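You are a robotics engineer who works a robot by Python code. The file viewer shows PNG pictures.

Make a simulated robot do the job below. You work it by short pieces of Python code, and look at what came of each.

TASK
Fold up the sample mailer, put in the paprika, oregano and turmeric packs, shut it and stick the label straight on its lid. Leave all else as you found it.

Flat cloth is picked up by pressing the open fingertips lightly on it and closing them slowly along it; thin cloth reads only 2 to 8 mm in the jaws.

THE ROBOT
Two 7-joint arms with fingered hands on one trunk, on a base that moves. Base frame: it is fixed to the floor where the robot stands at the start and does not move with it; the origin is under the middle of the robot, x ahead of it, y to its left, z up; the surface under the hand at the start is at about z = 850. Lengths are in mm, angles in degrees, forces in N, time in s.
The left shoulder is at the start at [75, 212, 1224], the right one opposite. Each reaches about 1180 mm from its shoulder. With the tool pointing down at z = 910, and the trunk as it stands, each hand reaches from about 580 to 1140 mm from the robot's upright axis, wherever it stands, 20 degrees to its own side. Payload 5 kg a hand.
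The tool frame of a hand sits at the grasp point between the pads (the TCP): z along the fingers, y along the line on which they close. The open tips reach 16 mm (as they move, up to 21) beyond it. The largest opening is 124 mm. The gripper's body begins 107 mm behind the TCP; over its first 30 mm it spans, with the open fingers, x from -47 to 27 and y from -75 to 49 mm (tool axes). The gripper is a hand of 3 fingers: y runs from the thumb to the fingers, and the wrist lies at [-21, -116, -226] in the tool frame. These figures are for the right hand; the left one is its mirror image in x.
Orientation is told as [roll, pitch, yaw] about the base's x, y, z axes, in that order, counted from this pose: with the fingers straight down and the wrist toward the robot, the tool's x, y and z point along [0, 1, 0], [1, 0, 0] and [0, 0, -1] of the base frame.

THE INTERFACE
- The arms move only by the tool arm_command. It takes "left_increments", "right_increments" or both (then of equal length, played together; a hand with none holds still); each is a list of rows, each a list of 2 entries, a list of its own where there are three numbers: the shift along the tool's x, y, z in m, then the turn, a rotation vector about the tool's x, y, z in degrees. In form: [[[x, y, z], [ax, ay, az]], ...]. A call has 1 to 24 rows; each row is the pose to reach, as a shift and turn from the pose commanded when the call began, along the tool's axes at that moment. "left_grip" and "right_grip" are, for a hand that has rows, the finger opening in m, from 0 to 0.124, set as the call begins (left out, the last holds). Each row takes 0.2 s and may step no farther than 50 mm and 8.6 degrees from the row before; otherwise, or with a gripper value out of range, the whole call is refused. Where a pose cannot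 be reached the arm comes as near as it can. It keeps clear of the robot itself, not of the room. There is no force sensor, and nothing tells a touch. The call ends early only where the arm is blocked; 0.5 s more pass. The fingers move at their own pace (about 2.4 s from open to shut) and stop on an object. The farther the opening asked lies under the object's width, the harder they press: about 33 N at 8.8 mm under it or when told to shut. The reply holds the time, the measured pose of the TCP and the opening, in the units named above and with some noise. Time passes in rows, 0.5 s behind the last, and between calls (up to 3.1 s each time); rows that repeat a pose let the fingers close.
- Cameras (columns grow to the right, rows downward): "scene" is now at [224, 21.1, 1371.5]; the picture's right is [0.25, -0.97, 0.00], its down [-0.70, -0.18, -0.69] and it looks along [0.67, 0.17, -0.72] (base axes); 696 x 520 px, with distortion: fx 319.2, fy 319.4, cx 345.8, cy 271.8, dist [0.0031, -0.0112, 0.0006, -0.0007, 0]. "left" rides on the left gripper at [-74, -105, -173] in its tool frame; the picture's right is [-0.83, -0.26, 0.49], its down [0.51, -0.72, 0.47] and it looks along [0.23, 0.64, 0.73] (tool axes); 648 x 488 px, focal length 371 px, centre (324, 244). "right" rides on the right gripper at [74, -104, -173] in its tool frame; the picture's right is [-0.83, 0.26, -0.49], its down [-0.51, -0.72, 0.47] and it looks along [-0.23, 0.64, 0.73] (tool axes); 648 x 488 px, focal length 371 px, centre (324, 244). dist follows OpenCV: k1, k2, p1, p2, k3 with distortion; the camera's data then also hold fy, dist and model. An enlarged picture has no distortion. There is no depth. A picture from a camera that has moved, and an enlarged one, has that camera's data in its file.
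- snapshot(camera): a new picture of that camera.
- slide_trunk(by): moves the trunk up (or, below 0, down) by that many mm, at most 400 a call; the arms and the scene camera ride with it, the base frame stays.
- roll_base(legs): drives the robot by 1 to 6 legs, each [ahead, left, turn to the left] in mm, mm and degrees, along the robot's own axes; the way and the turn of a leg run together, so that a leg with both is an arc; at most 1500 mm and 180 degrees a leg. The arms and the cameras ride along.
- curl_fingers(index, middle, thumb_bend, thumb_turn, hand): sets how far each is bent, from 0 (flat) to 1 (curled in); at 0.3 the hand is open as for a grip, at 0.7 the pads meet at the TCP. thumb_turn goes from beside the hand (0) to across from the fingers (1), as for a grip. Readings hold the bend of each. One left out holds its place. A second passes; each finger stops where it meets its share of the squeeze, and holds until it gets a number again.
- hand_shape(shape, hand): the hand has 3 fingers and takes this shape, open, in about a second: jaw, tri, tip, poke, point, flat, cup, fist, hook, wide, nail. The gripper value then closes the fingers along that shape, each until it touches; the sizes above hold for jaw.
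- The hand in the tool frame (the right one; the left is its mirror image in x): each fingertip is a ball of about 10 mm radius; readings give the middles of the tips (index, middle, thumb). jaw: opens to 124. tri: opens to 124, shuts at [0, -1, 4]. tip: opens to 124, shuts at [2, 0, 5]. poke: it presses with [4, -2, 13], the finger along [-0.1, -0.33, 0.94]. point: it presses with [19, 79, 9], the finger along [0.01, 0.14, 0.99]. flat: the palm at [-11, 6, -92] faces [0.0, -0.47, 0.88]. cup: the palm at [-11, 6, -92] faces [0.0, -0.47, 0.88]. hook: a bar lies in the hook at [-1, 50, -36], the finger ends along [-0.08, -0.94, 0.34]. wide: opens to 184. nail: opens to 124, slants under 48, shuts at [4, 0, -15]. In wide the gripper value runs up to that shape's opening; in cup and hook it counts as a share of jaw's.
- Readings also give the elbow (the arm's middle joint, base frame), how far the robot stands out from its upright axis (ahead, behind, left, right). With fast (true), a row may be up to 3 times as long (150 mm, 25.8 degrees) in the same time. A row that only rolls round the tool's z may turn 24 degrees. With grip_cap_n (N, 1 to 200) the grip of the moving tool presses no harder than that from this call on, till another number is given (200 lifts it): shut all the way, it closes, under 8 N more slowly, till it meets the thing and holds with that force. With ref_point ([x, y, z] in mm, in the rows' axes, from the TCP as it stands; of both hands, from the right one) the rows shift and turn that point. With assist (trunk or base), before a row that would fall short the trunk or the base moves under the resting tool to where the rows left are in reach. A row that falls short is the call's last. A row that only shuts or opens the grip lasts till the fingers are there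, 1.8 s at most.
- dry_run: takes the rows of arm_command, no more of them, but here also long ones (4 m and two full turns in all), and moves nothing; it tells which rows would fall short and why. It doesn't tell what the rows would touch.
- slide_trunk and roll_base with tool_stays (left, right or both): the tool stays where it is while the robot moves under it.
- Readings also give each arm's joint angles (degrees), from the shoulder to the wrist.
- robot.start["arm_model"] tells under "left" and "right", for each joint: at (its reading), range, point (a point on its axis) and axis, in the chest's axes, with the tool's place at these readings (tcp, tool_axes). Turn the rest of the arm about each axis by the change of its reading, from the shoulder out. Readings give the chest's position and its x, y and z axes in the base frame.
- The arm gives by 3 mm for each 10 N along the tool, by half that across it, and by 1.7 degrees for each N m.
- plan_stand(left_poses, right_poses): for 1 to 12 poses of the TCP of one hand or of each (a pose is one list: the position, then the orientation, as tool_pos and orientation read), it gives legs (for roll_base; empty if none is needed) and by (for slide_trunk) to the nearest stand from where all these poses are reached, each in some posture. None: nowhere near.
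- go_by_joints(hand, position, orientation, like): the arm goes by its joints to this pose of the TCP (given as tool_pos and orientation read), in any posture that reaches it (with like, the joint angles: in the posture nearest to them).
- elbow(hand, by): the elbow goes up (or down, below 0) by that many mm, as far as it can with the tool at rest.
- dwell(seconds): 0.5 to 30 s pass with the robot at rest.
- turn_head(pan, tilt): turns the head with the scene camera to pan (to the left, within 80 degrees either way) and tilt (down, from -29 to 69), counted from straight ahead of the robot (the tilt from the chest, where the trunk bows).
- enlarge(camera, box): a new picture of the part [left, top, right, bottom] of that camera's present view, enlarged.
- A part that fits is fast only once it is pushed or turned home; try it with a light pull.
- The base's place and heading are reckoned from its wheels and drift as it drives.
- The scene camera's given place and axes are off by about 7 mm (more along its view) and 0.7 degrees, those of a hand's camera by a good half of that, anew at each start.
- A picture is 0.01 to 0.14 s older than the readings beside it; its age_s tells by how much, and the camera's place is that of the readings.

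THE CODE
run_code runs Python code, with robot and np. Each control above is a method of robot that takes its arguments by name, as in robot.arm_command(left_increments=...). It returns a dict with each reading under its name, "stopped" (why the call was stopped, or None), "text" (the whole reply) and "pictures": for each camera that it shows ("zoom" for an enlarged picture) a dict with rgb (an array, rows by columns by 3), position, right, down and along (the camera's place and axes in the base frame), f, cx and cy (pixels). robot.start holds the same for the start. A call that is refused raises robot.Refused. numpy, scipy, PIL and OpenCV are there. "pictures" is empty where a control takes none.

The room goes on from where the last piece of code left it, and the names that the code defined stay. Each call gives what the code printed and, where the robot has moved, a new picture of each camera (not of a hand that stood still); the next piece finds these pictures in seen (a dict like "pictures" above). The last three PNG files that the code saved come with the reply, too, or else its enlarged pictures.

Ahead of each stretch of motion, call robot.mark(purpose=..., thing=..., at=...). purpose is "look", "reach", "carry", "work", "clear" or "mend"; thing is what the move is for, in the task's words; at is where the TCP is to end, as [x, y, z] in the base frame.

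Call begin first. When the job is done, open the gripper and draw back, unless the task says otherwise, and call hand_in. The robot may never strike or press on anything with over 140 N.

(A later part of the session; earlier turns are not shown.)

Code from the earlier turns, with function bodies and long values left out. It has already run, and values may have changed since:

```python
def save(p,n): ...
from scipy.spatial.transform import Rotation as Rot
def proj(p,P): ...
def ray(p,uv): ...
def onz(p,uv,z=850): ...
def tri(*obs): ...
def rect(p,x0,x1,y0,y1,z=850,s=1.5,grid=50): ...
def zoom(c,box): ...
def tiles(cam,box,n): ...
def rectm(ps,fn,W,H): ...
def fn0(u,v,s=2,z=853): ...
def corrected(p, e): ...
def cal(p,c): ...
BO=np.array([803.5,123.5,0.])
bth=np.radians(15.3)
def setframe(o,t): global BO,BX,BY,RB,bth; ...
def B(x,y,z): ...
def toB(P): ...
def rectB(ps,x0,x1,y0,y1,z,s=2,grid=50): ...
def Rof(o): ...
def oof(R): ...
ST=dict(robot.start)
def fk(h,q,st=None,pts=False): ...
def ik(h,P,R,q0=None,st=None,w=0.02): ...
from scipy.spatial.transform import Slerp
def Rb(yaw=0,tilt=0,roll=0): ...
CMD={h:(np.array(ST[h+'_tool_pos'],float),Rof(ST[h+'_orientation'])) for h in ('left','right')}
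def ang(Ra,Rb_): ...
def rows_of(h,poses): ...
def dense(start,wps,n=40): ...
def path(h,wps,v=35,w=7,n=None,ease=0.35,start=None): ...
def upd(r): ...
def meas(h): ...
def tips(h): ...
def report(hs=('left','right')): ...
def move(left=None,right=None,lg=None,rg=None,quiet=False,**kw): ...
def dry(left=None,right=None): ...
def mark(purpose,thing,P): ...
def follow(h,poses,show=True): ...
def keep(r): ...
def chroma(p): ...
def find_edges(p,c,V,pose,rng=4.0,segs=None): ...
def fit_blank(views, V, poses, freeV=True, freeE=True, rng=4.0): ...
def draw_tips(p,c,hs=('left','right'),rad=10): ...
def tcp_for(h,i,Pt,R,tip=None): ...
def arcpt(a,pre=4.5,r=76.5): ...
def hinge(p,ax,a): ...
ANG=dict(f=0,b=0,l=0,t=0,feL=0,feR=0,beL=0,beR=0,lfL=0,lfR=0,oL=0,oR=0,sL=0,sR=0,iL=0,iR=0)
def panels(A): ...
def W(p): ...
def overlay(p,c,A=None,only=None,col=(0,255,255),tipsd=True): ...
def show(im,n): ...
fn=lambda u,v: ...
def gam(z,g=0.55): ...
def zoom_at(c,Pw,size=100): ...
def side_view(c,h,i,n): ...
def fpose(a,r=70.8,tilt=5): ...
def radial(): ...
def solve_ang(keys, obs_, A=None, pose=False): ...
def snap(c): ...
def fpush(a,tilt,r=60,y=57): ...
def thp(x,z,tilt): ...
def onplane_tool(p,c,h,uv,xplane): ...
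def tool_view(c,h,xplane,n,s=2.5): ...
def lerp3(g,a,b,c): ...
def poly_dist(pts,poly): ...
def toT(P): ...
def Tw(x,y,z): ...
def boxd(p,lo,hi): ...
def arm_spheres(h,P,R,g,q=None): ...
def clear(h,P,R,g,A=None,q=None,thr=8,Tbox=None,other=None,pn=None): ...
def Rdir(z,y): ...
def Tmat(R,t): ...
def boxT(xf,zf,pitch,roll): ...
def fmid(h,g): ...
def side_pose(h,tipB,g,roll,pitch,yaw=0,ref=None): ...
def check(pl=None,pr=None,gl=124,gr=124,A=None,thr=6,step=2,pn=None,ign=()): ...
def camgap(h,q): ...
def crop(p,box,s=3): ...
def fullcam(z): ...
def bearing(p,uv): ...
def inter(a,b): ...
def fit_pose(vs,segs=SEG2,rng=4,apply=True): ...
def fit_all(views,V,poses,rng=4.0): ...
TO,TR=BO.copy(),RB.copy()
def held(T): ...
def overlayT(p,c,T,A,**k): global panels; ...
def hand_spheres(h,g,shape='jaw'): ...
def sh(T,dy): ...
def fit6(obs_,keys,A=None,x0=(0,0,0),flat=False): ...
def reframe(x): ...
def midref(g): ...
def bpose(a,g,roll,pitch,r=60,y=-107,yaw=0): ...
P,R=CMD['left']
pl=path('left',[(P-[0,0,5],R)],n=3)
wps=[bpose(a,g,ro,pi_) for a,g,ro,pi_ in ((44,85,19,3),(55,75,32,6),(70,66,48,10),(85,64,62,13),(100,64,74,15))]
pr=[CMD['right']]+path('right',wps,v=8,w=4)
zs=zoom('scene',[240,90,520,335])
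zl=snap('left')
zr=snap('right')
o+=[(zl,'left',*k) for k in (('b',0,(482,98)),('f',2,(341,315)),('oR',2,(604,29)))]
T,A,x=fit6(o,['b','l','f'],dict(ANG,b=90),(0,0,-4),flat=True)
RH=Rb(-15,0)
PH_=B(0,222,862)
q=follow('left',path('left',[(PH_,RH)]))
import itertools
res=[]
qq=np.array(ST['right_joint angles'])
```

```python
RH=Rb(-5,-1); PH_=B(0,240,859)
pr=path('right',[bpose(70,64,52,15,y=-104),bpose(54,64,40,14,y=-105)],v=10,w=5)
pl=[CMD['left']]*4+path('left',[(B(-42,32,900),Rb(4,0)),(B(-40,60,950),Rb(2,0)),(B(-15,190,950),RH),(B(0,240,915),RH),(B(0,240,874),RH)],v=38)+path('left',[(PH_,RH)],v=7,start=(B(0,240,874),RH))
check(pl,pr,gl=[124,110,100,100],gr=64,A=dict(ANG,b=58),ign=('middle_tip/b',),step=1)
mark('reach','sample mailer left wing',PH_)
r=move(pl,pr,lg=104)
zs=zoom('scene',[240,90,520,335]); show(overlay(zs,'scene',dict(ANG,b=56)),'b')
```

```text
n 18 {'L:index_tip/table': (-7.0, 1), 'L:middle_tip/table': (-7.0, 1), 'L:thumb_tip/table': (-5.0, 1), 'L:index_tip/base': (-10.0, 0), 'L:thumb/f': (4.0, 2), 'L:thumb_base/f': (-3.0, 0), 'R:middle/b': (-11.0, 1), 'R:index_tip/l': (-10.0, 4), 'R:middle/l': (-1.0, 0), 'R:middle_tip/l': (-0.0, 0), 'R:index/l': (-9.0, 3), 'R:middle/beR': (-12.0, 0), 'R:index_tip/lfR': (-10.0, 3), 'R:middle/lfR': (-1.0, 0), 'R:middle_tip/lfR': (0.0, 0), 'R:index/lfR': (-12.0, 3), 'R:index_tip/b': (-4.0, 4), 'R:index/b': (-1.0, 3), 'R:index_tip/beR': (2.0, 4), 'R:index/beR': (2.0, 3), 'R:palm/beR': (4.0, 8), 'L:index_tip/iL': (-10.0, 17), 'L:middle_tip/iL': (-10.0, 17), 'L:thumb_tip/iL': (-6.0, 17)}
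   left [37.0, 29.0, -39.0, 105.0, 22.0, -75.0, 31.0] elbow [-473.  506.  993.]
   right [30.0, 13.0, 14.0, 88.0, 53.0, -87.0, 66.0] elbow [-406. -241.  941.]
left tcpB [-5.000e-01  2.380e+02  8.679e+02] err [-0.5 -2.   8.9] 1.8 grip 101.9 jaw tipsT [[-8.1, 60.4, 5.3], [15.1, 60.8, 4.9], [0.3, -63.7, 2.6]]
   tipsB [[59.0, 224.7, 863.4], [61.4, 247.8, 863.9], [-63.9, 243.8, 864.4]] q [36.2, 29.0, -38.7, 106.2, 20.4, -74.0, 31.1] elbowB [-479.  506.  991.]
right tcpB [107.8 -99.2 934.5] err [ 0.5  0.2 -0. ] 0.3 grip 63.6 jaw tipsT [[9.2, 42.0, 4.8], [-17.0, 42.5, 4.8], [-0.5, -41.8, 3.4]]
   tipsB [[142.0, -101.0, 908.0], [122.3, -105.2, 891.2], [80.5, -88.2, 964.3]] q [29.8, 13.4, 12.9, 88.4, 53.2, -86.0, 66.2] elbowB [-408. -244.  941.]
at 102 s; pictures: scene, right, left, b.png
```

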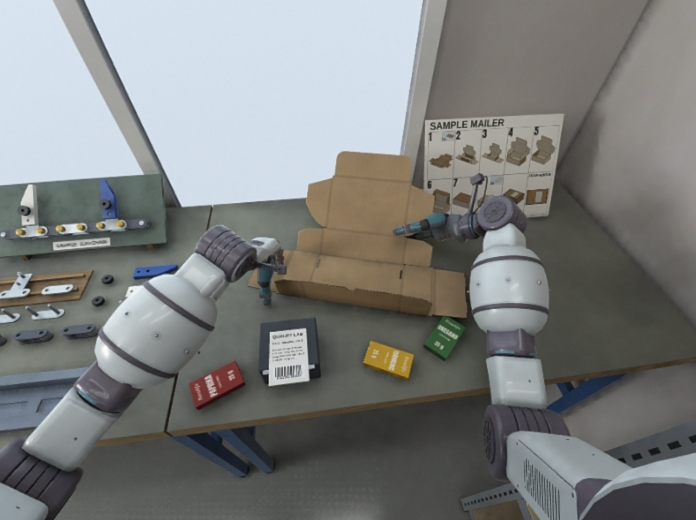

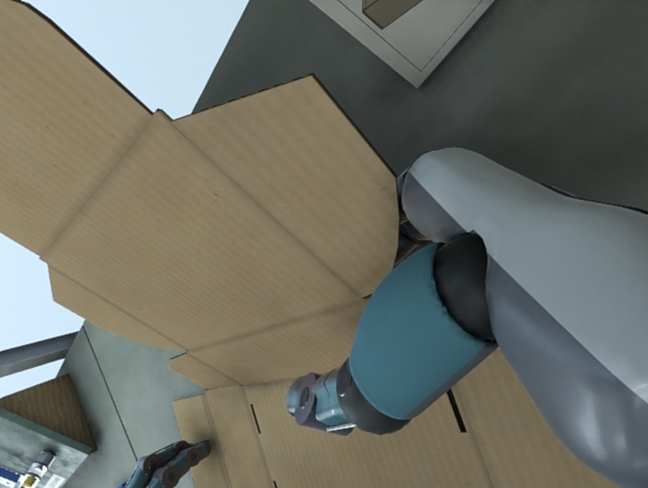

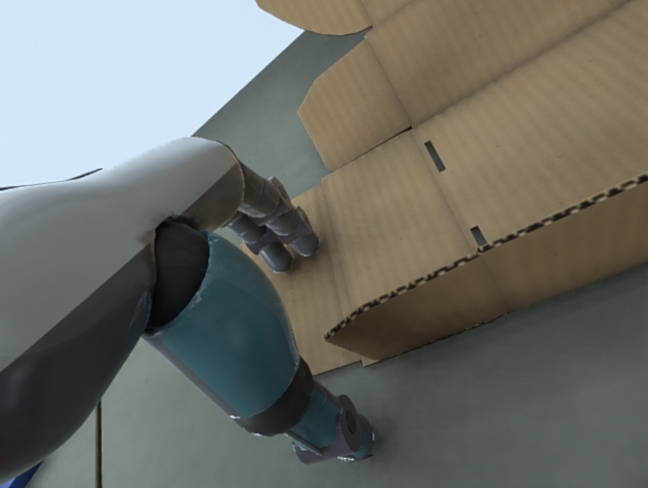

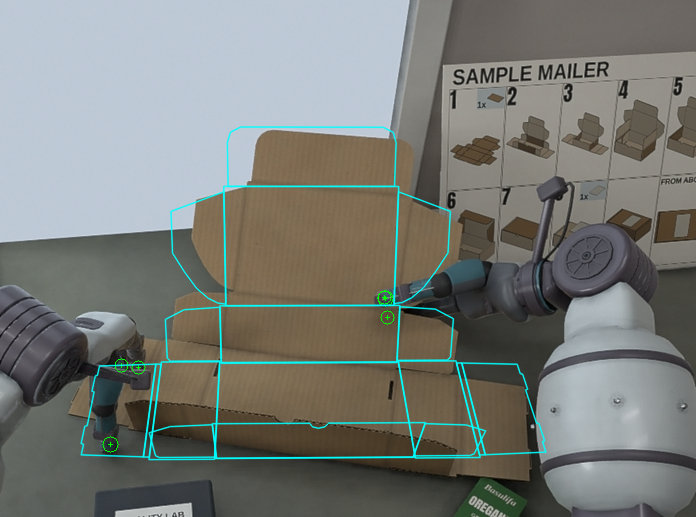

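```python
zl=snap('left'); zr=snap('right')
o=[(zs,'scene',*k) for k in (('l',2,(247,181)),('iL',1,(68,413)),('iR',1,(529,481)),('oR',1,(450,475)),('lfL',6,(195,199)),('b',3,(219,354)))]
o+=[(zr,'right',*k) for k in (('l',1,(158,110)),('l',2,(40,257)),('lfR',6,(313,75)),('iL',10,(174,401)))]
o+=[(zl,'left',*k) for k in (('b',3,(412,127)),('oL',1,(364,365)),('b',2,(364,38)),('f',7,(478,252)),('beL',3,(299,113)))]
T,A,x=fit6(o,['b','l','f'],dict(ANG,b=56),(0,0,-8),flat=True)
show(overlayT(zs,'scene',T,A),'a'); show(overlayT(zl,'left',T,A),'b')
save(zoom('scene',[400,280,500,370]),'c.png')
```

```text
{'x': 7.5, 'y': 19.8, 'yaw': -10.7, 'z': 0.0, 'roll': 0.0, 'pitch': -0.0, 'b': 39.7, 'l': 7.5, 'f': 82.2} res [3.0, 2.0, 6.0, 3.0, 2.0, 7.0, 7.0, 10.0, 6.0, 3.0, 6.0, 2.0, 4.0, 7.0, 7.0]
at 102 s; pictures: a.png, b.png, c.png
```

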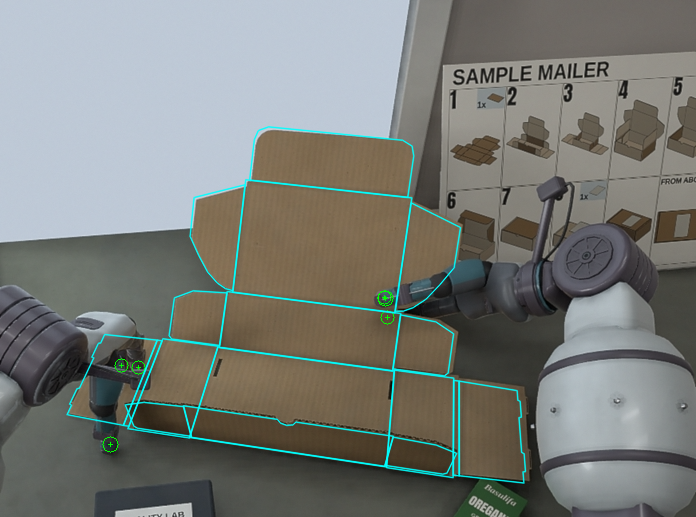

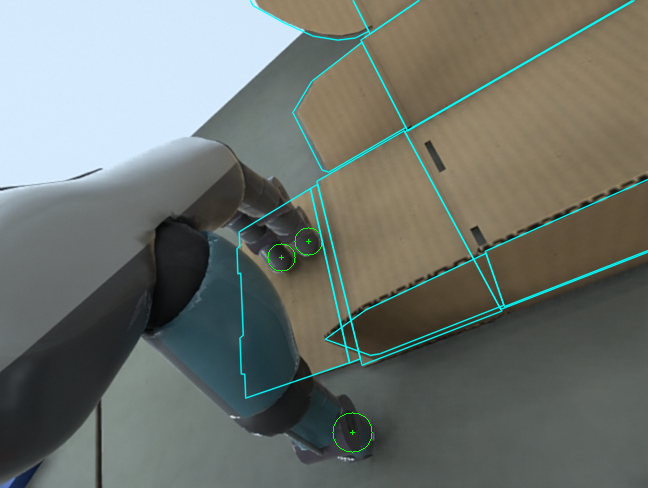

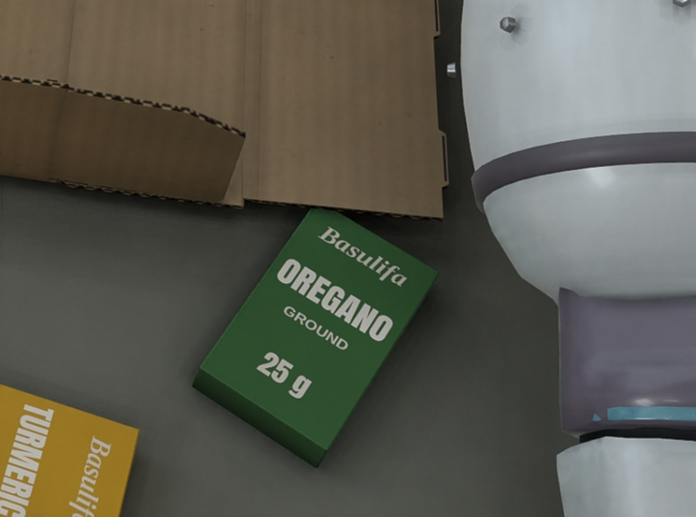

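```python
T,A,x=fit6(o,['b','l','f','oL','oR'],dict(ANG,b=50),(0,0,-8))
show(overlayT(zs,'scene',T,A),'a'); show(overlayT(zl,'left',T,A),'b'); show(overlayT(zr,'right',T,A),'c')
pn={k:v@T[:3,:3].T+T[:3,3] for k,v in panels(A).items()}
print(pn['base'].round(0),pn['iR'][[0,1,10,11]].round(0),pn['iL'][[0,1,10,11]].round(0))
Ti=np.linalg.inv(T); print([ (Ti[:3,:3]@t+Ti[:3,3]).round(0) for t in toB(tips('right'))],[ (Ti[:3,:3]@t+Ti[:3,3]).round(0) for t in toB(tips('left'))])
```

```text
{'x': 2.5, 'y': 18.5, 'yaw': -11.9, 'z': 4.7, 'roll': -2.2, 'pitch': 0.2, 'b': 40.2, 'l': 4.4, 'f': 83.6, 'oL': 1.5, 'oR': 1.8} res [0.0, 1.0, 0.0, 6.0, 1.0, 6.0, 1.0, 2.0, 2.0, 2.0, 3.0, 1.0, 1.0, 1.0, 1.0]
[[ -97.  -83.  862.]
 [ -48.  152.  852.]
 [ 102.  120.  852.]
 [  53. -115.  861.]] [[-112. -167.  867.]
 [-124. -241.  873.]
 [  15. -270.  872.]
 [  33. -198.  867.]] [[-27. 235. 852.]
 [ -9. 307. 851.]
 [130. 278. 850.]
 [118. 204. 851.]]
[array([161., -90., 901.]), array([142., -98., 883.]), array([ 98., -92., 957.])] [array([ 13., 213., 867.]), array([ 10., 236., 868.]), array([-111.,  206.,  867.])]
at 102 s; pictures: a.png, b.png, c.png
```

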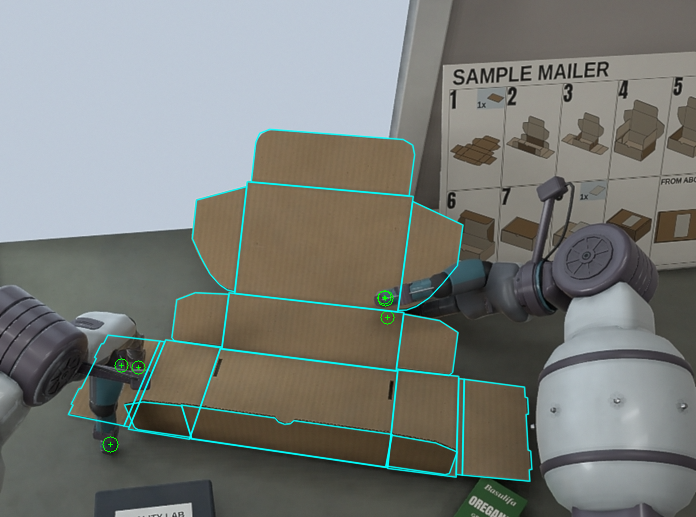

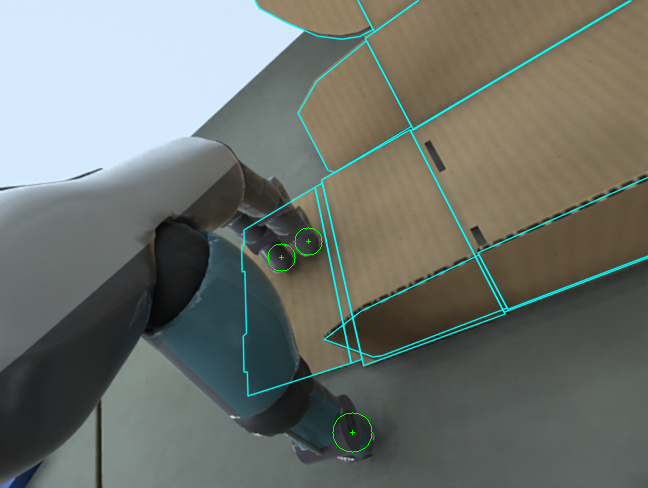

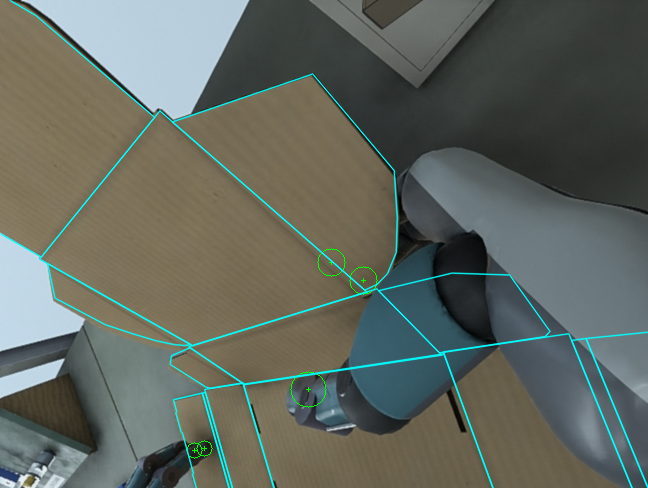

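```python
reframe(x); ANG.update(b=41,l=0,f=85)
print('box in table',toT(BO).round(1),np.degrees(bth-np.arctan2(TR[1,0],TR[0,0])).round(1)); report()
RP=Rb(0,5)
P,R=CMD['left']
wps=[(P+[0,0,45],R),(B(-75,190,955),Rb(5,2)),(B(-82,-10,958),RP),(B(-83,-40,940),RP),(B(-81.5,-40,910),RP)]
pl=path('left',wps,v=38)
check(pl,None,gl=[104,80,60,56,56],gr=64,step=1,thr=10)
mark('mend','sample mailer front wall',pl[-1][0])
r=move(pl,lg=56)
show(overlay(snap('left'),'left'),'a'); zs=zoom('scene',[240,90,520,335]); show(overlay(zs,'scene'),'b')
```

```text
box in table [-51.5  12.2   0. ] -18.5
left tcpB [-48.2 214.1 867.9] err [-0.1 -2.1  8.9] 1.8 grip 101.9 jaw tipsT [[-8.1, 60.4, 5.3], [15.1, 60.8, 4.9], [0.3, -63.7, 2.6]]
   tipsB [[12.8, 213.5, 863.4], [10.4, 236.5, 863.9], [-111.4, 206.7, 864.4]] q [36.2, 29.0, -38.7, 106.2, 20.4, -74.0, 31.1] elbowB [-572.  378.  991.]
right tcpB [127.3 -93.5 934.5] err [ 0.4  0.3 -0. ] 0.3 grip 63.6 jaw tipsT [[9.2, 42.0, 4.8], [-17.0, 42.5, 4.8], [-0.5, -41.8, 3.4]]
   tipsB [[161.0, -88.3, 908.0], [142.6, -96.4, 891.2], [98.2, -88.3, 964.3]] q [29.8, 13.4, 12.9, 88.4, 53.2, -86.0, 66.2] elbowB [-348. -341.  941.]
n 12 {}
   left [37.0, 14.0, -54.0, 115.0, 4.0, -85.0, 41.0] elbow [-512.  264.  954.]
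left tcpB [-83.3 -41.4 912. ] err [-1.8 -1.4  2. ] 0.2 grip 56.2 jaw tipsT [[-9.3, 38.2, 5.0], [14.6, 37.8, 5.8], [0.0, -39.1, 2.9]]
   tipsB [[-44.8, -50.7, 910.2], [-45.1, -26.8, 909.4], [-122.0, -41.4, 905.8]] q [37.1, 13.7, -54.5, 115.3, 4.0, -86.0, 40.9] elbowB [-509.  264.  957.]
at 105 s; pictures: scene, left, a.png, b.png
```

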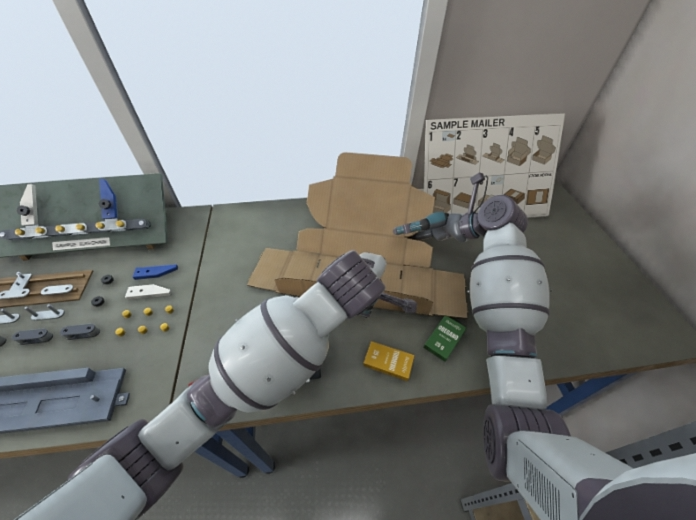

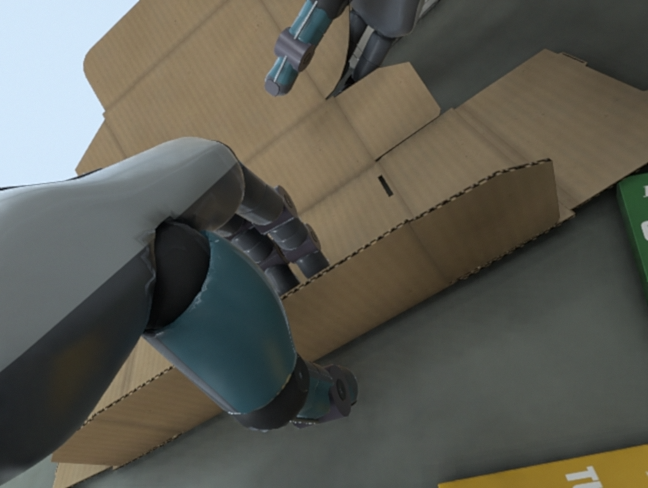

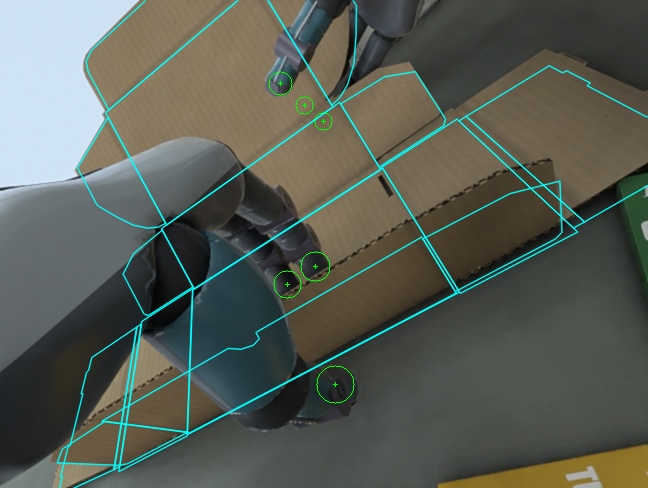

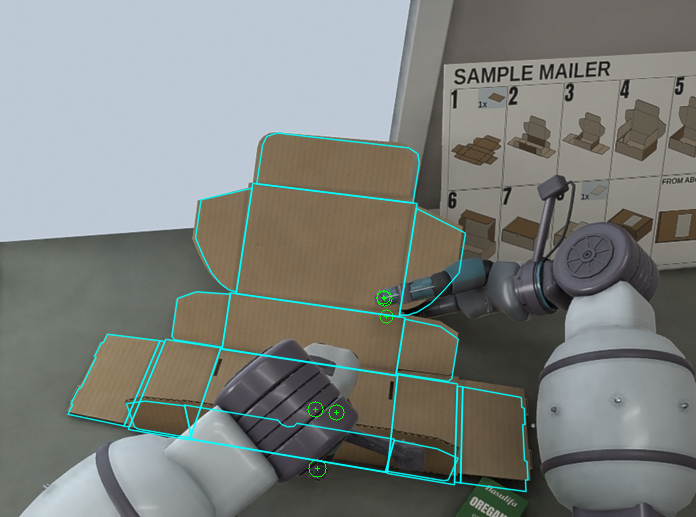

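```python
tT=np.arctan2(TR[1,0],TR[0,0])
F0=(BO.copy(),bth); F1=(Tw(-42,0,0),tT+np.radians(-3))
def inB(pose): return (toB(pose[0]),RB.T@pose[1])
def frompose(p): return (W(p[0]),RB@p[1])
gl=inB(CMD['left']); gl=(gl[0]+[1.5,0,-2],gl[1]); gr0=inB(CMD['right']); gr1=inB(bpose(40,64,21,9,r=70,y=-105))
mark('mend','sample mailer',F1[0]+[0,0,905])
r=move(left=[frompose(gl)],lg=0,grip_cap_n=22,quiet=True)
n=12; pl=[];pr=[]; sl=Slerp([0,1],Rot.from_matrix([gr0[1],gr1[1]]))
for t in np.linspace(0,1,n+1)[1:]:
    s=0.6*t+0.4*(3*t*t-2*t**3); setframe(F0[0]+(F1[0]-F0[0])*s,F0[1]+(F1[1]-F0[1])*s)
    pl.append(frompose((gl[0]-[0,0,5.5*max(0,(s-.4)/.6)],gl[1]))); pr.append(frompose((gr0[0]+(gr1[0]-gr0[0])*s,sl(s).as_matrix())))
r=move(pl,pr)
zl=snap('left'); zr=snap('right'); zs=zoom('scene',[240,90,520,335])
show(overlay(zl,'left'),'a'); show(overlay(zs,'scene'),'b'); show(overlay(zr,'right'),'c')
```

```text
left tcpB [-80.1 -38.4 905.6] err [-0.1  1.6  3.1] 0.3 grip 0.0 jaw tipsT [[-8.8, 3.0, 3.1], [15.2, 6.2, 3.5], [1.6, -13.8, 3.3]]
   tipsB [[-76.8, -47.2, 902.8], [-73.5, -23.2, 902.6], [-93.5, -36.8, 901.1]] q [36.9, 5.4, -55.6, 108.4, -8.3, -92.9, 51.9] elbowB [-425.  334.  948.]
right tcpB [ 137.4 -102.8  931.4] err [-0.8  0.  -0.1] 0.3 grip 63.6 jaw tipsT [[9.2, 42.0, 4.8], [-17.0, 42.5, 4.8], [-0.5, -41.8, 3.4]]
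   tipsB [[161.2, -103.6, 895.3], [136.9, -105.1, 885.4], [121.7, -93.3, 969.2]] q [41.5, 14.0, 10.3, 71.1, 53.7, -95.0, 75.8] elbowB [-353. -224.  991.]
at 109 s; pictures: scene, right, left, a.png, b.png, c.png
```

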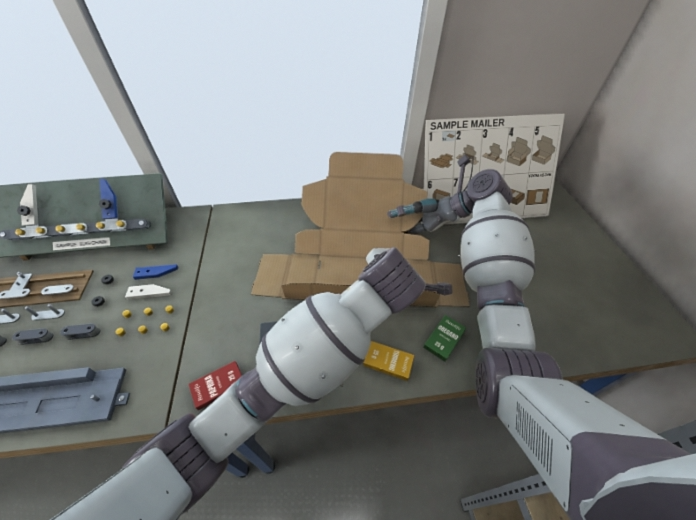

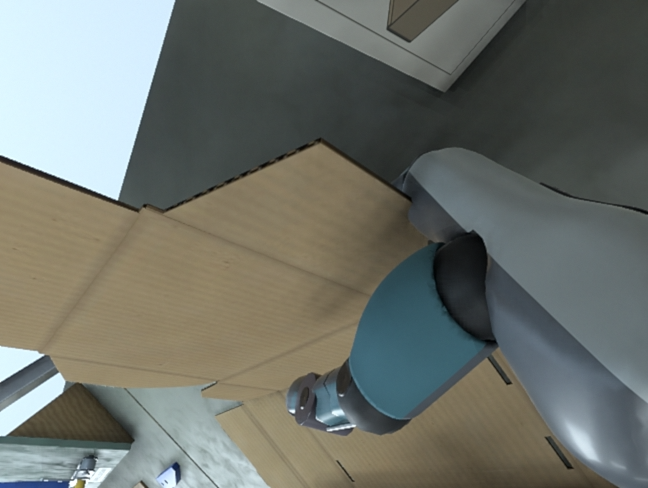

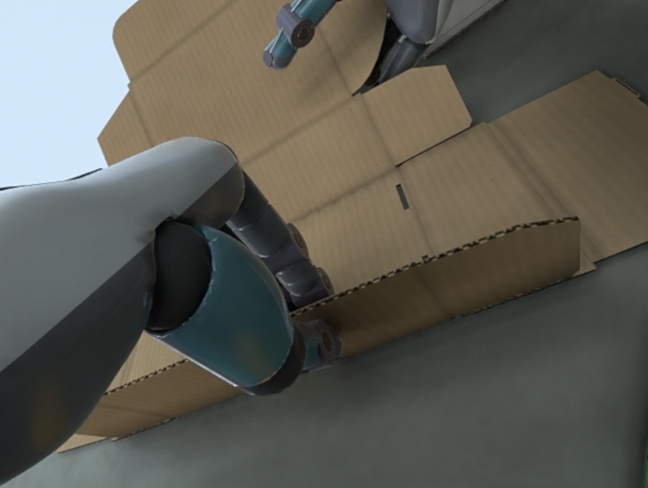

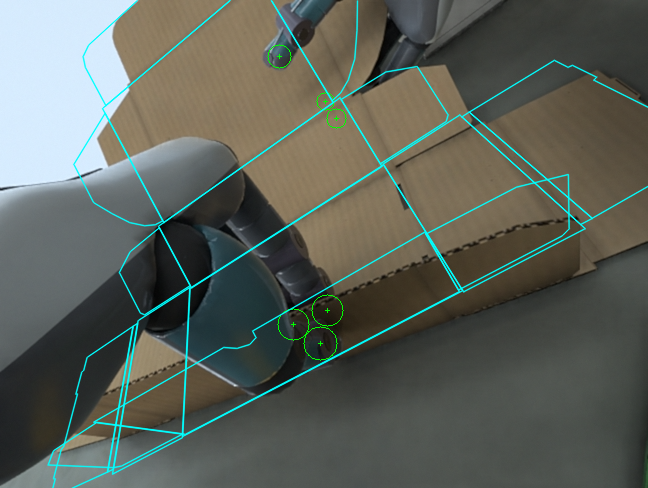

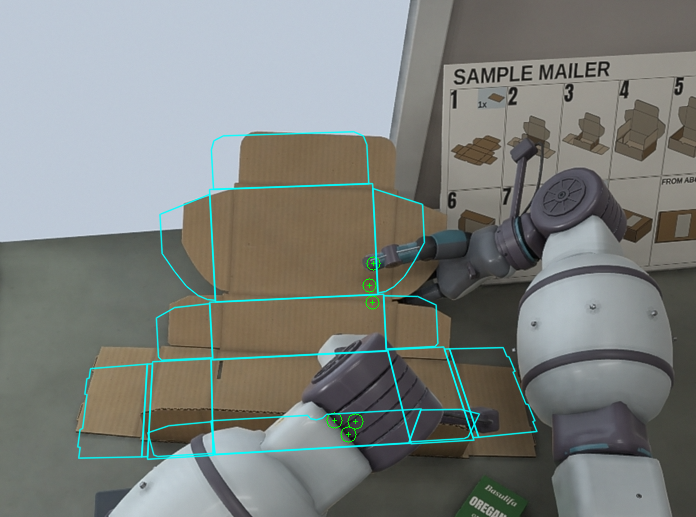

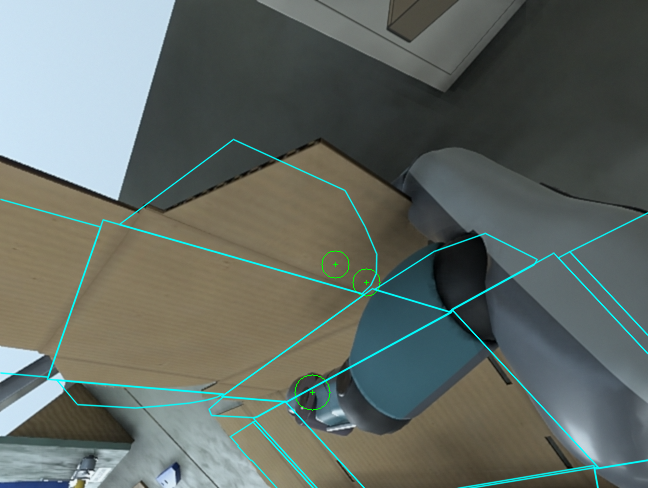

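```python
o=[(zs,'scene',*k) for k in (('l',2,(235,184)),('iL',1,(77,430)),('iL',10,(102,347)),('iR',1,(538,459)),('lfL',6,(185,201)),('b',3,(219,351)),('b',2,(222,293)),('oL',2,(156,346)))]
o+=[(zr,'right',*k) for k in (('l',1,(145,206)),('l',2,(39,351)),('lfR',6,(320,141)),('iL',10,(218,416)))]
o+=[(zl,'left',*k) for k in (('b',0,(396,167)),('oR',1,(595,270)),('b',1,(362,94)),('iR',10,(598,70)),('beR',3,(445,66)),('oR',2,(484,123)),('f',1,(416,264)),('l',2,(127,86)))]
T,A,x=fit6(o,['b','l','f','oL','oR'],dict(ANG,b=43),(5,-5,-7))
show(overlayT(zs,'scene',T,A),'a'); show(overlayT(zl,'left',T,A),'b')
Ti=np.linalg.inv(T); print([ (Ti[:3,:3]@t+Ti[:3,3]).round(0) for t in toB(tips('right'))],[ (Ti[:3,:3]@t+Ti[:3,3]).round(0) for t in toB(tips('left'))])
```

```text
{'x': 0.2, 'y': -0.3, 'yaw': -7.7, 'z': -0.2, 'roll': -0.5, 'pitch': -0.6, 'b': 38.7, 'l': 2.9, 'f': 86.1, 'oL': 1.1, 'oR': -1.0} res [2.0, 2.0, 1.0, 2.0, 3.0, 2.0, 2.0, 6.0, 0.0, 2.0, 5.0, 4.0, 2.0, 2.0, 2.0, 1.0, 2.0, 2.0, 3.0, 2.0]
[array([174., -81., 893.]), array([150., -86., 883.]), array([134., -77., 967.])] [array([-69., -57., 903.]), array([-69., -33., 903.]), array([-87., -49., 902.])]
at 109 s; pictures: a.png, b.png
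```

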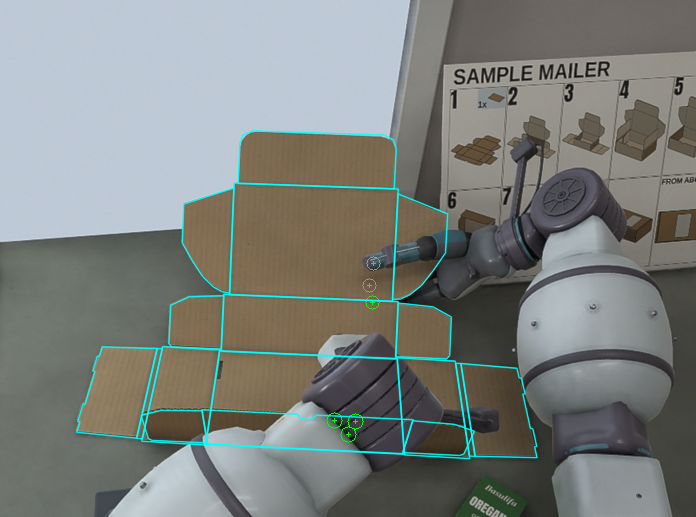

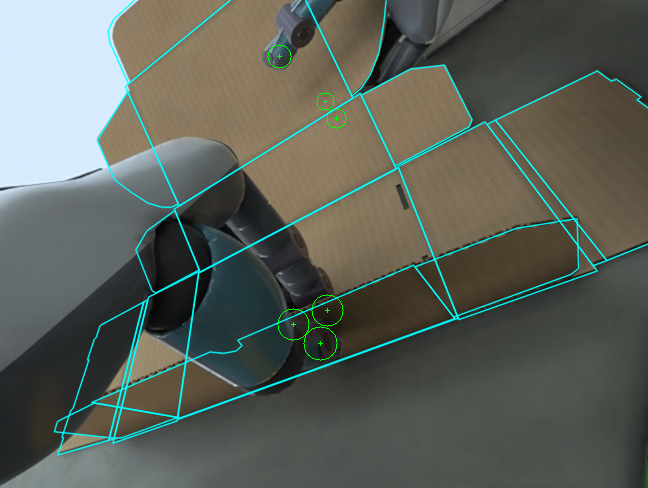

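```python
Rz=Rot.from_euler('z',7.5,degrees=True).as_matrix()
P,R=CMD['left']; tg=(BO+Rz@(P-BO)+[0,0,3.5],Rz@R)
mark('mend','sample mailer',tg[0])
r=move(left=path('left',[tg],n=6))
zl=snap('left'); zr=snap('right'); zs=zoom('scene',[240,90,520,335]); ANG.update(b=39,l=2)
show(overlay(zl,'left'),'a'); show(overlay(zs,'scene'),'b'); show(overlay(zr,'right'),'c')
```

```text
left tcpB [-74.2 -50.  906.1] err [-0.1  0.1  0.1] 0.2 grip 0.0 jaw tipsT [[-8.8, 3.0, 3.1], [15.4, 6.4, 5.6], [1.6, -13.8, 3.3]]
   tipsB [[-69.9, -58.3, 903.3], [-69.4, -33.8, 901.1], [-87.8, -50.1, 901.6]] q [37.0, 1.6, -55.5, 105.1, -13.1, -97.0, 56.3] elbowB [-419.  301.  950.]
at 110 s; pictures: scene, left, a.png, b.png, c.png
```

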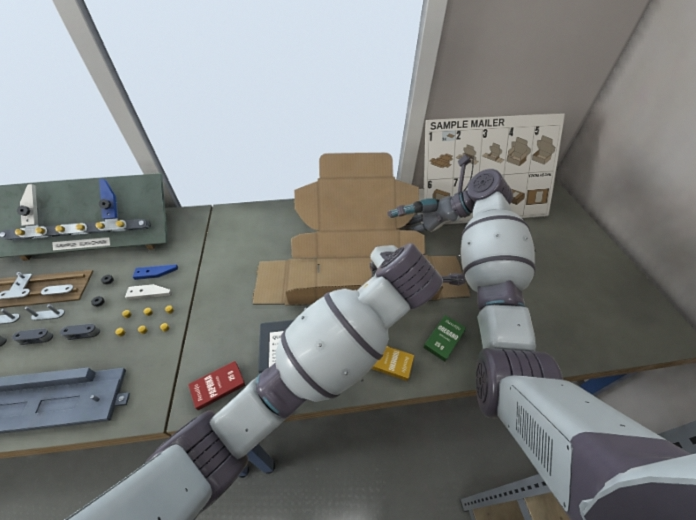

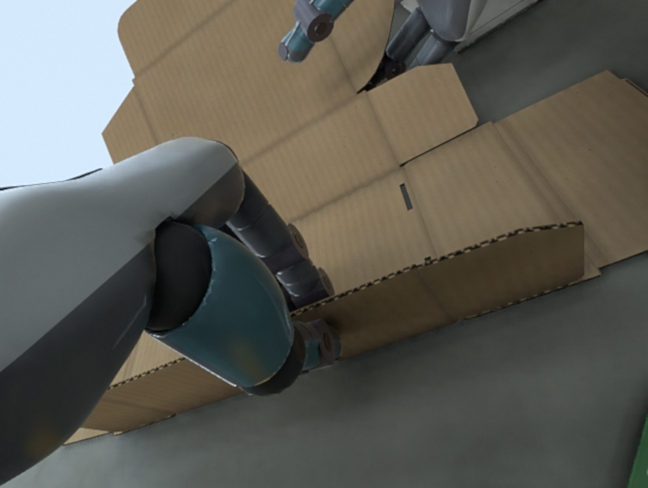

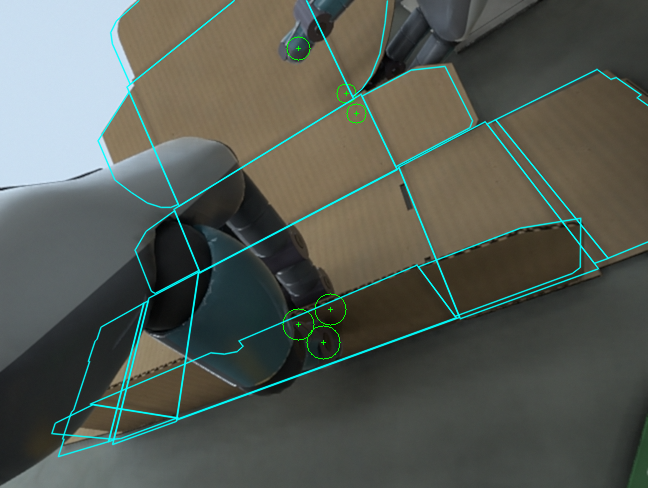

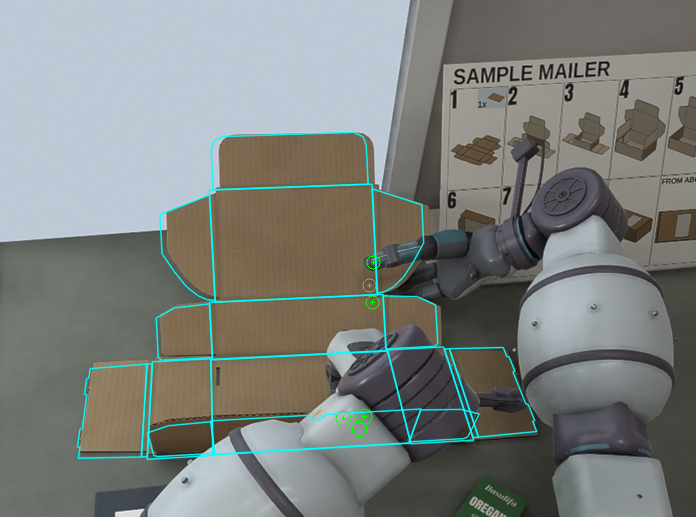

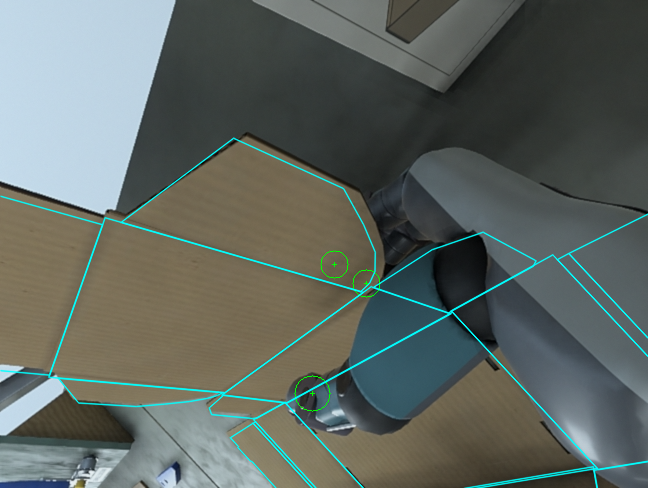

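```python
o=[(zs,'scene',*k) for k in (('l',2,(215,187)),('iL',1,(81,450)),('iL',10,(92,362)),('lfL',6,(167,209)),('b',3,(214,358)),('b',2,(214,300)),('oL',2,(152,360)))]
o+=[(zr,'right',*k) for k in (('l',1,(108,212)),('lfR',6,(245,135)))]
o+=[(zl,'left',*k) for k in (('b',0,(401,165)),('oR',1,(601,276)),('b',1,(366,91)),('iR',10,(606,69)),('beR',3,(451,63)),('oR',2,(489,122)),('l',2,(131,81)))]
T,A,x=fit6(o,['b','l'],dict(ANG),(0,0,0),flat=True); reframe(x); ANG.update(b=A['b'],l=A['l'])
mark('reach','sample mailer base',B(-78,-42,865))
P,R=CMD['left']
pl=[CMD['left']]*2+path('left',[(P+[0,0,25],R),(B(-76,-42,950),Rb(0,14))],v=15,w=4)
r=move(pl,lg=52,grip_cap_n=200)
r=upd(robot.curl_fingers(thumb_turn=0.15,hand='left')); report(('left',)); print(ST['left_bend'])
```

```text
{'x': 1.8, 'y': -1.4, 'yaw': -1.5, 'z': -0.0, 'roll': 0.0, 'pitch': -0.0, 'b': 41.4, 'l': -0.7} res [1.0, 3.0, 1.0, 3.0, 1.0, 2.0, 4.0, 1.0, 2.0, 3.0, 3.0, 1.0, 1.0, 0.0, 2.0, 1.0]
left tcpB [-77.2 -42.7 949.9] err [-1.2 -0.7 -0.1] 0.1 grip 52.5 jaw tipsT [[-8.3, 35.3, 4.7], [15.9, 36.3, 4.8], [-0.9, -37.4, 2.4]]
   tipsB [[-41.8, -51.0, 953.9], [-40.8, -26.8, 954.1], [-112.9, -43.6, 938.5]] q [38.3, 6.7, -58.3, 112.9, -14.0, -91.6, 52.7] elbowB [-428.  335.  953.]
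left tcpB [-76.7 -42.6 949.8] err [-0.7 -0.6 -0.2] 0.1 grip 67.0 fingers tipsT [[-8.3, 35.3, 4.7], [15.9, 36.3, 4.8], [-41.5, -40.1, 0.9]]
   tipsB [[-41.3, -50.8, 953.8], [-40.4, -26.6, 953.9], [-115.3, -84.2, 939.2]] q [38.3, 6.6, -58.3, 112.9, -13.9, -91.6, 52.7] elbowB [-428.  335.  953.]
[0.53, 0.53, 0.55, 0.79]
at 115 s; pictures: scene, left
```

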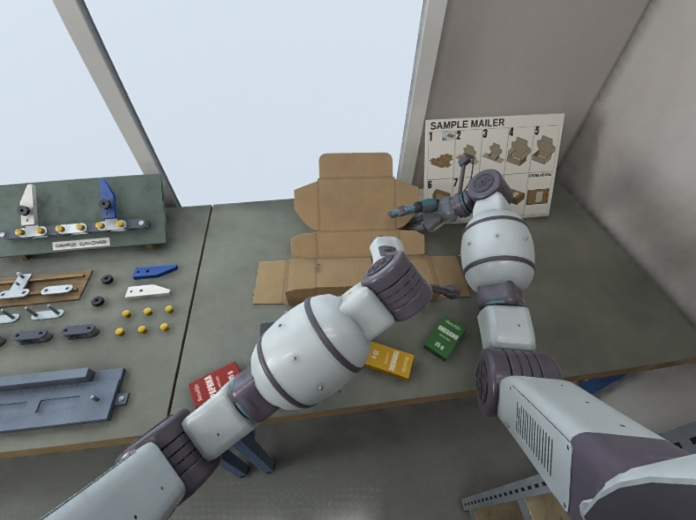

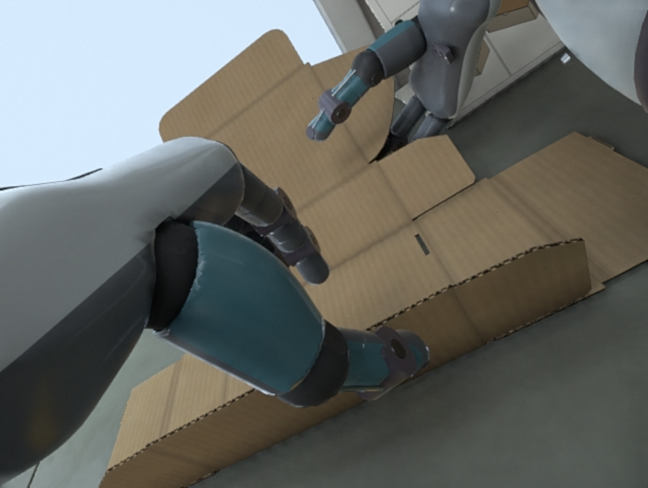

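```python
r=upd(robot.dwell(seconds=0.5)); report(('left',)); print(ST['left_bend']); save(snap('left'),'a.png')
```

```text
left tcpB [-76.7 -42.6 949.8] err [-0.7 -0.6 -0.2] 0.1 grip 73.7 fingers tipsT [[-8.3, 35.3, 4.7], [15.9, 36.3, 4.8], [-55.8, -37.9, -4.4]]
   tipsB [[-41.3, -50.8, 953.8], [-40.4, -26.6, 953.9], [-114.5, -98.5, 944.9]] q [38.3, 6.6, -58.3, 112.9, -13.9, -91.6, 52.7] elbowB [-428.  335.  953.]
[0.53, 0.53, 0.55, 0.7]
at 116 s; pictures: scene, left, a.png
```

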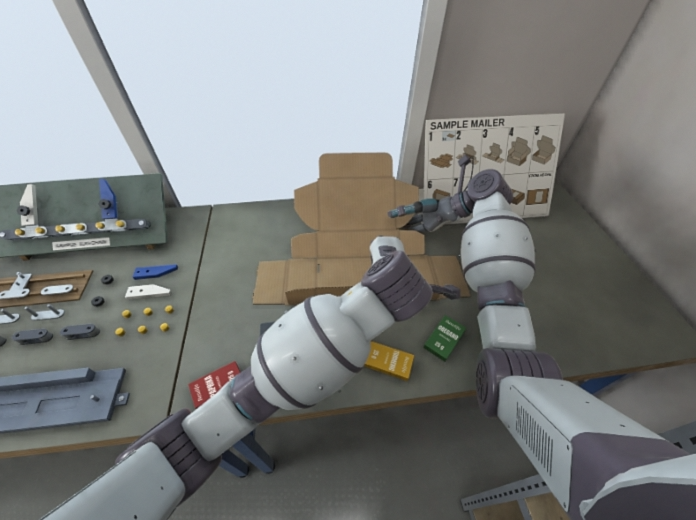

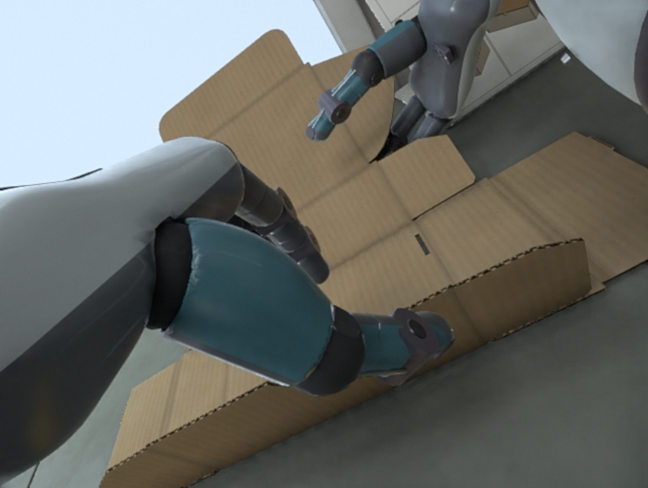

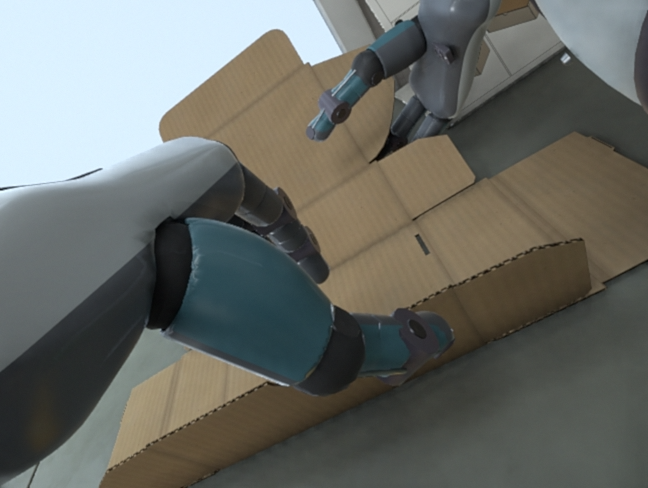

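```python
r=upd(robot.curl_fingers(thumb_turn=0.4,hand='left')); print(ST['left_bend'],ST['left_fingertips'])
RF=Rb(0,20); FT=np.array([3.8,35.8,4.75])
def fhold(z,x=-42,y=-38): return (B(x,y,z)-RF@FT,RF)
pl=path('left',[fhold(935),fhold(880)],v=14,w=3)
r=move(pl); print(ST['left_bend'])
oth=arm_spheres('left',*fhold(864),52,ST['left_joint angles']); keep_=~np.char.startswith(oth[0],'thumb'); oth=tuple(a[keep_] for a in oth)
print({k:v for k,v in clear('left',*fhold(864),52,A=dict(ANG,b=135,l=0),q=ST['left_joint angles'],thr=25).items() if 'thumb' not in k})
q=ST['right_joint angles']
for a,g,roll,pitch,r_,yaw in ((55,64,32,11,62,0),(70,64,48,14,60,0),(85,64,62,17,60,-2),(100,64,76,20,58,-4),(118,64,90,24,57,-6),(137,64,100,28,56,-8)):
    P_,R_=bpose(a,g,roll,pitch,r=r_,yaw=yaw); q,e,er=ik('right',P_,R_,q)
    print(a,q.round(0),round(e,1),clear('right',P_,R_,g,A=dict(ANG,b=a,l=0),q=q,thr=14,other=oth))
```

```text
[0.53, 0.53, 0.54, 0.48] [[-8.3, 35.3, 4.7], [15.9, 36.3, 4.8], [-87.8, -31.1, -25.1]]
left tcpB [-77.8 -42.9 874.8] err [-0.6 -1.1  2.6] 0.3 grip 97.7 fingers tipsT [[-8.3, 35.3, 4.7], [15.9, 36.3, 4.8], [-94.2, -30.0, -28.6]]
   tipsB [[-43.1, -51.3, 882.5], [-42.0, -27.1, 882.7], [-116.2, -136.9, 891.7]] q [34.0, 10.2, -63.0, 108.1, -23.0, -79.9, 60.3] elbowB [-462.  361.  936.]
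[0.53, 0.53, 0.55, 0.43]
{'middle_tip/table': 4.0, 'middle/table': 24.0, 'index/table': 20.0, 'index_tip/table': 4.0, 'forearm/holder': 20.0, 'middle_tip/base': 1.0, 'middle/base': 21.0, 'index/base': 17.0, 'index_tip/base': 1.0, 'middle_tip/f': 24.0, 'middle/f': 13.0, 'index/f': 6.0, 'index_tip/f': 24.0, 'palm/f': 9.0, 'palm/l': 20.0, 'middle/l': 19.0}
55 [ 35.  14.  12.  81.  54. -91.  71.] 0.0 {'index_tip/b': 13.0, 'middle/b': 12.0, 'middle_tip/b': 2.0, 'index_tip/l': 12.0, 'middle_tip/l': 9.0, 'middle_tip/beR': 6.0, 'palm/beR': 7.0, 'middle/beR': -2.0, 'index_tip/lfR': 12.0, 'middle_tip/lfR': 11.0, 'index/lfR': 14.0}
70 [ 29.  13.  13.  89.  56. -84.  58.] 0.0 {'index_tip/b': 12.0, 'middle/b': 13.0, 'middle_tip/b': 2.0, 'index_tip/l': 11.0, 'middle_tip/l': 11.0, 'middle_tip/beR': 6.0, 'palm/beR': 8.0, 'middle/beR': 1.0, 'index_tip/lfR': 12.0, 'middle_tip/lfR': 13.0, 'index/lfR': 12.0}
85 [ 26.  13.  15.  92.  61. -79.  43.] 0.0 {'index_tip/b': 12.0, 'middle_tip/b': 2.0, 'index_tip/l': 11.0, 'middle_tip/l': 11.0, 'middle_tip/beR': 6.0, 'palm/beR': 11.0, 'middle/beR': 9.0, 'index_tip/lfR': 13.0, 'palm/lfR': 13.0, 'middle_tip/lfR': 13.0}
100 [ 23.  13.  16.  92.  67. -76.  26.] 0.0 {'index_tip/b': 11.0, 'middle_tip/b': 2.0, 'index_tip/l': 11.0, 'middle_tip/l': 12.0, 'middle_tip/beR': 6.0, 'palm/beR': 14.0, 'index_tip/lfR': 14.0, 'palm/lfR': 14.0}
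118 [ 21.  13.  17.  91.  74. -76.   7.] 0.0 {'index_tip/b': 12.0, 'middle_tip/b': 2.0, 'index_tip/l': 12.0, 'middle_tip/l': 13.0, 'middle_tip/beR': 6.0}
137 [ 20.  13.  18.  89.  79. -78.  -7.] 0.0 {'index_tip/b': 14.0, 'middle_tip/b': 2.0, 'index_tip/l': 14.0, 'middle_tip/beR': 6.0, 'thumb/lfR': 9.0, 'thumb_base/lfR': 1.0}
at 119 s; pictures: scene, left
```

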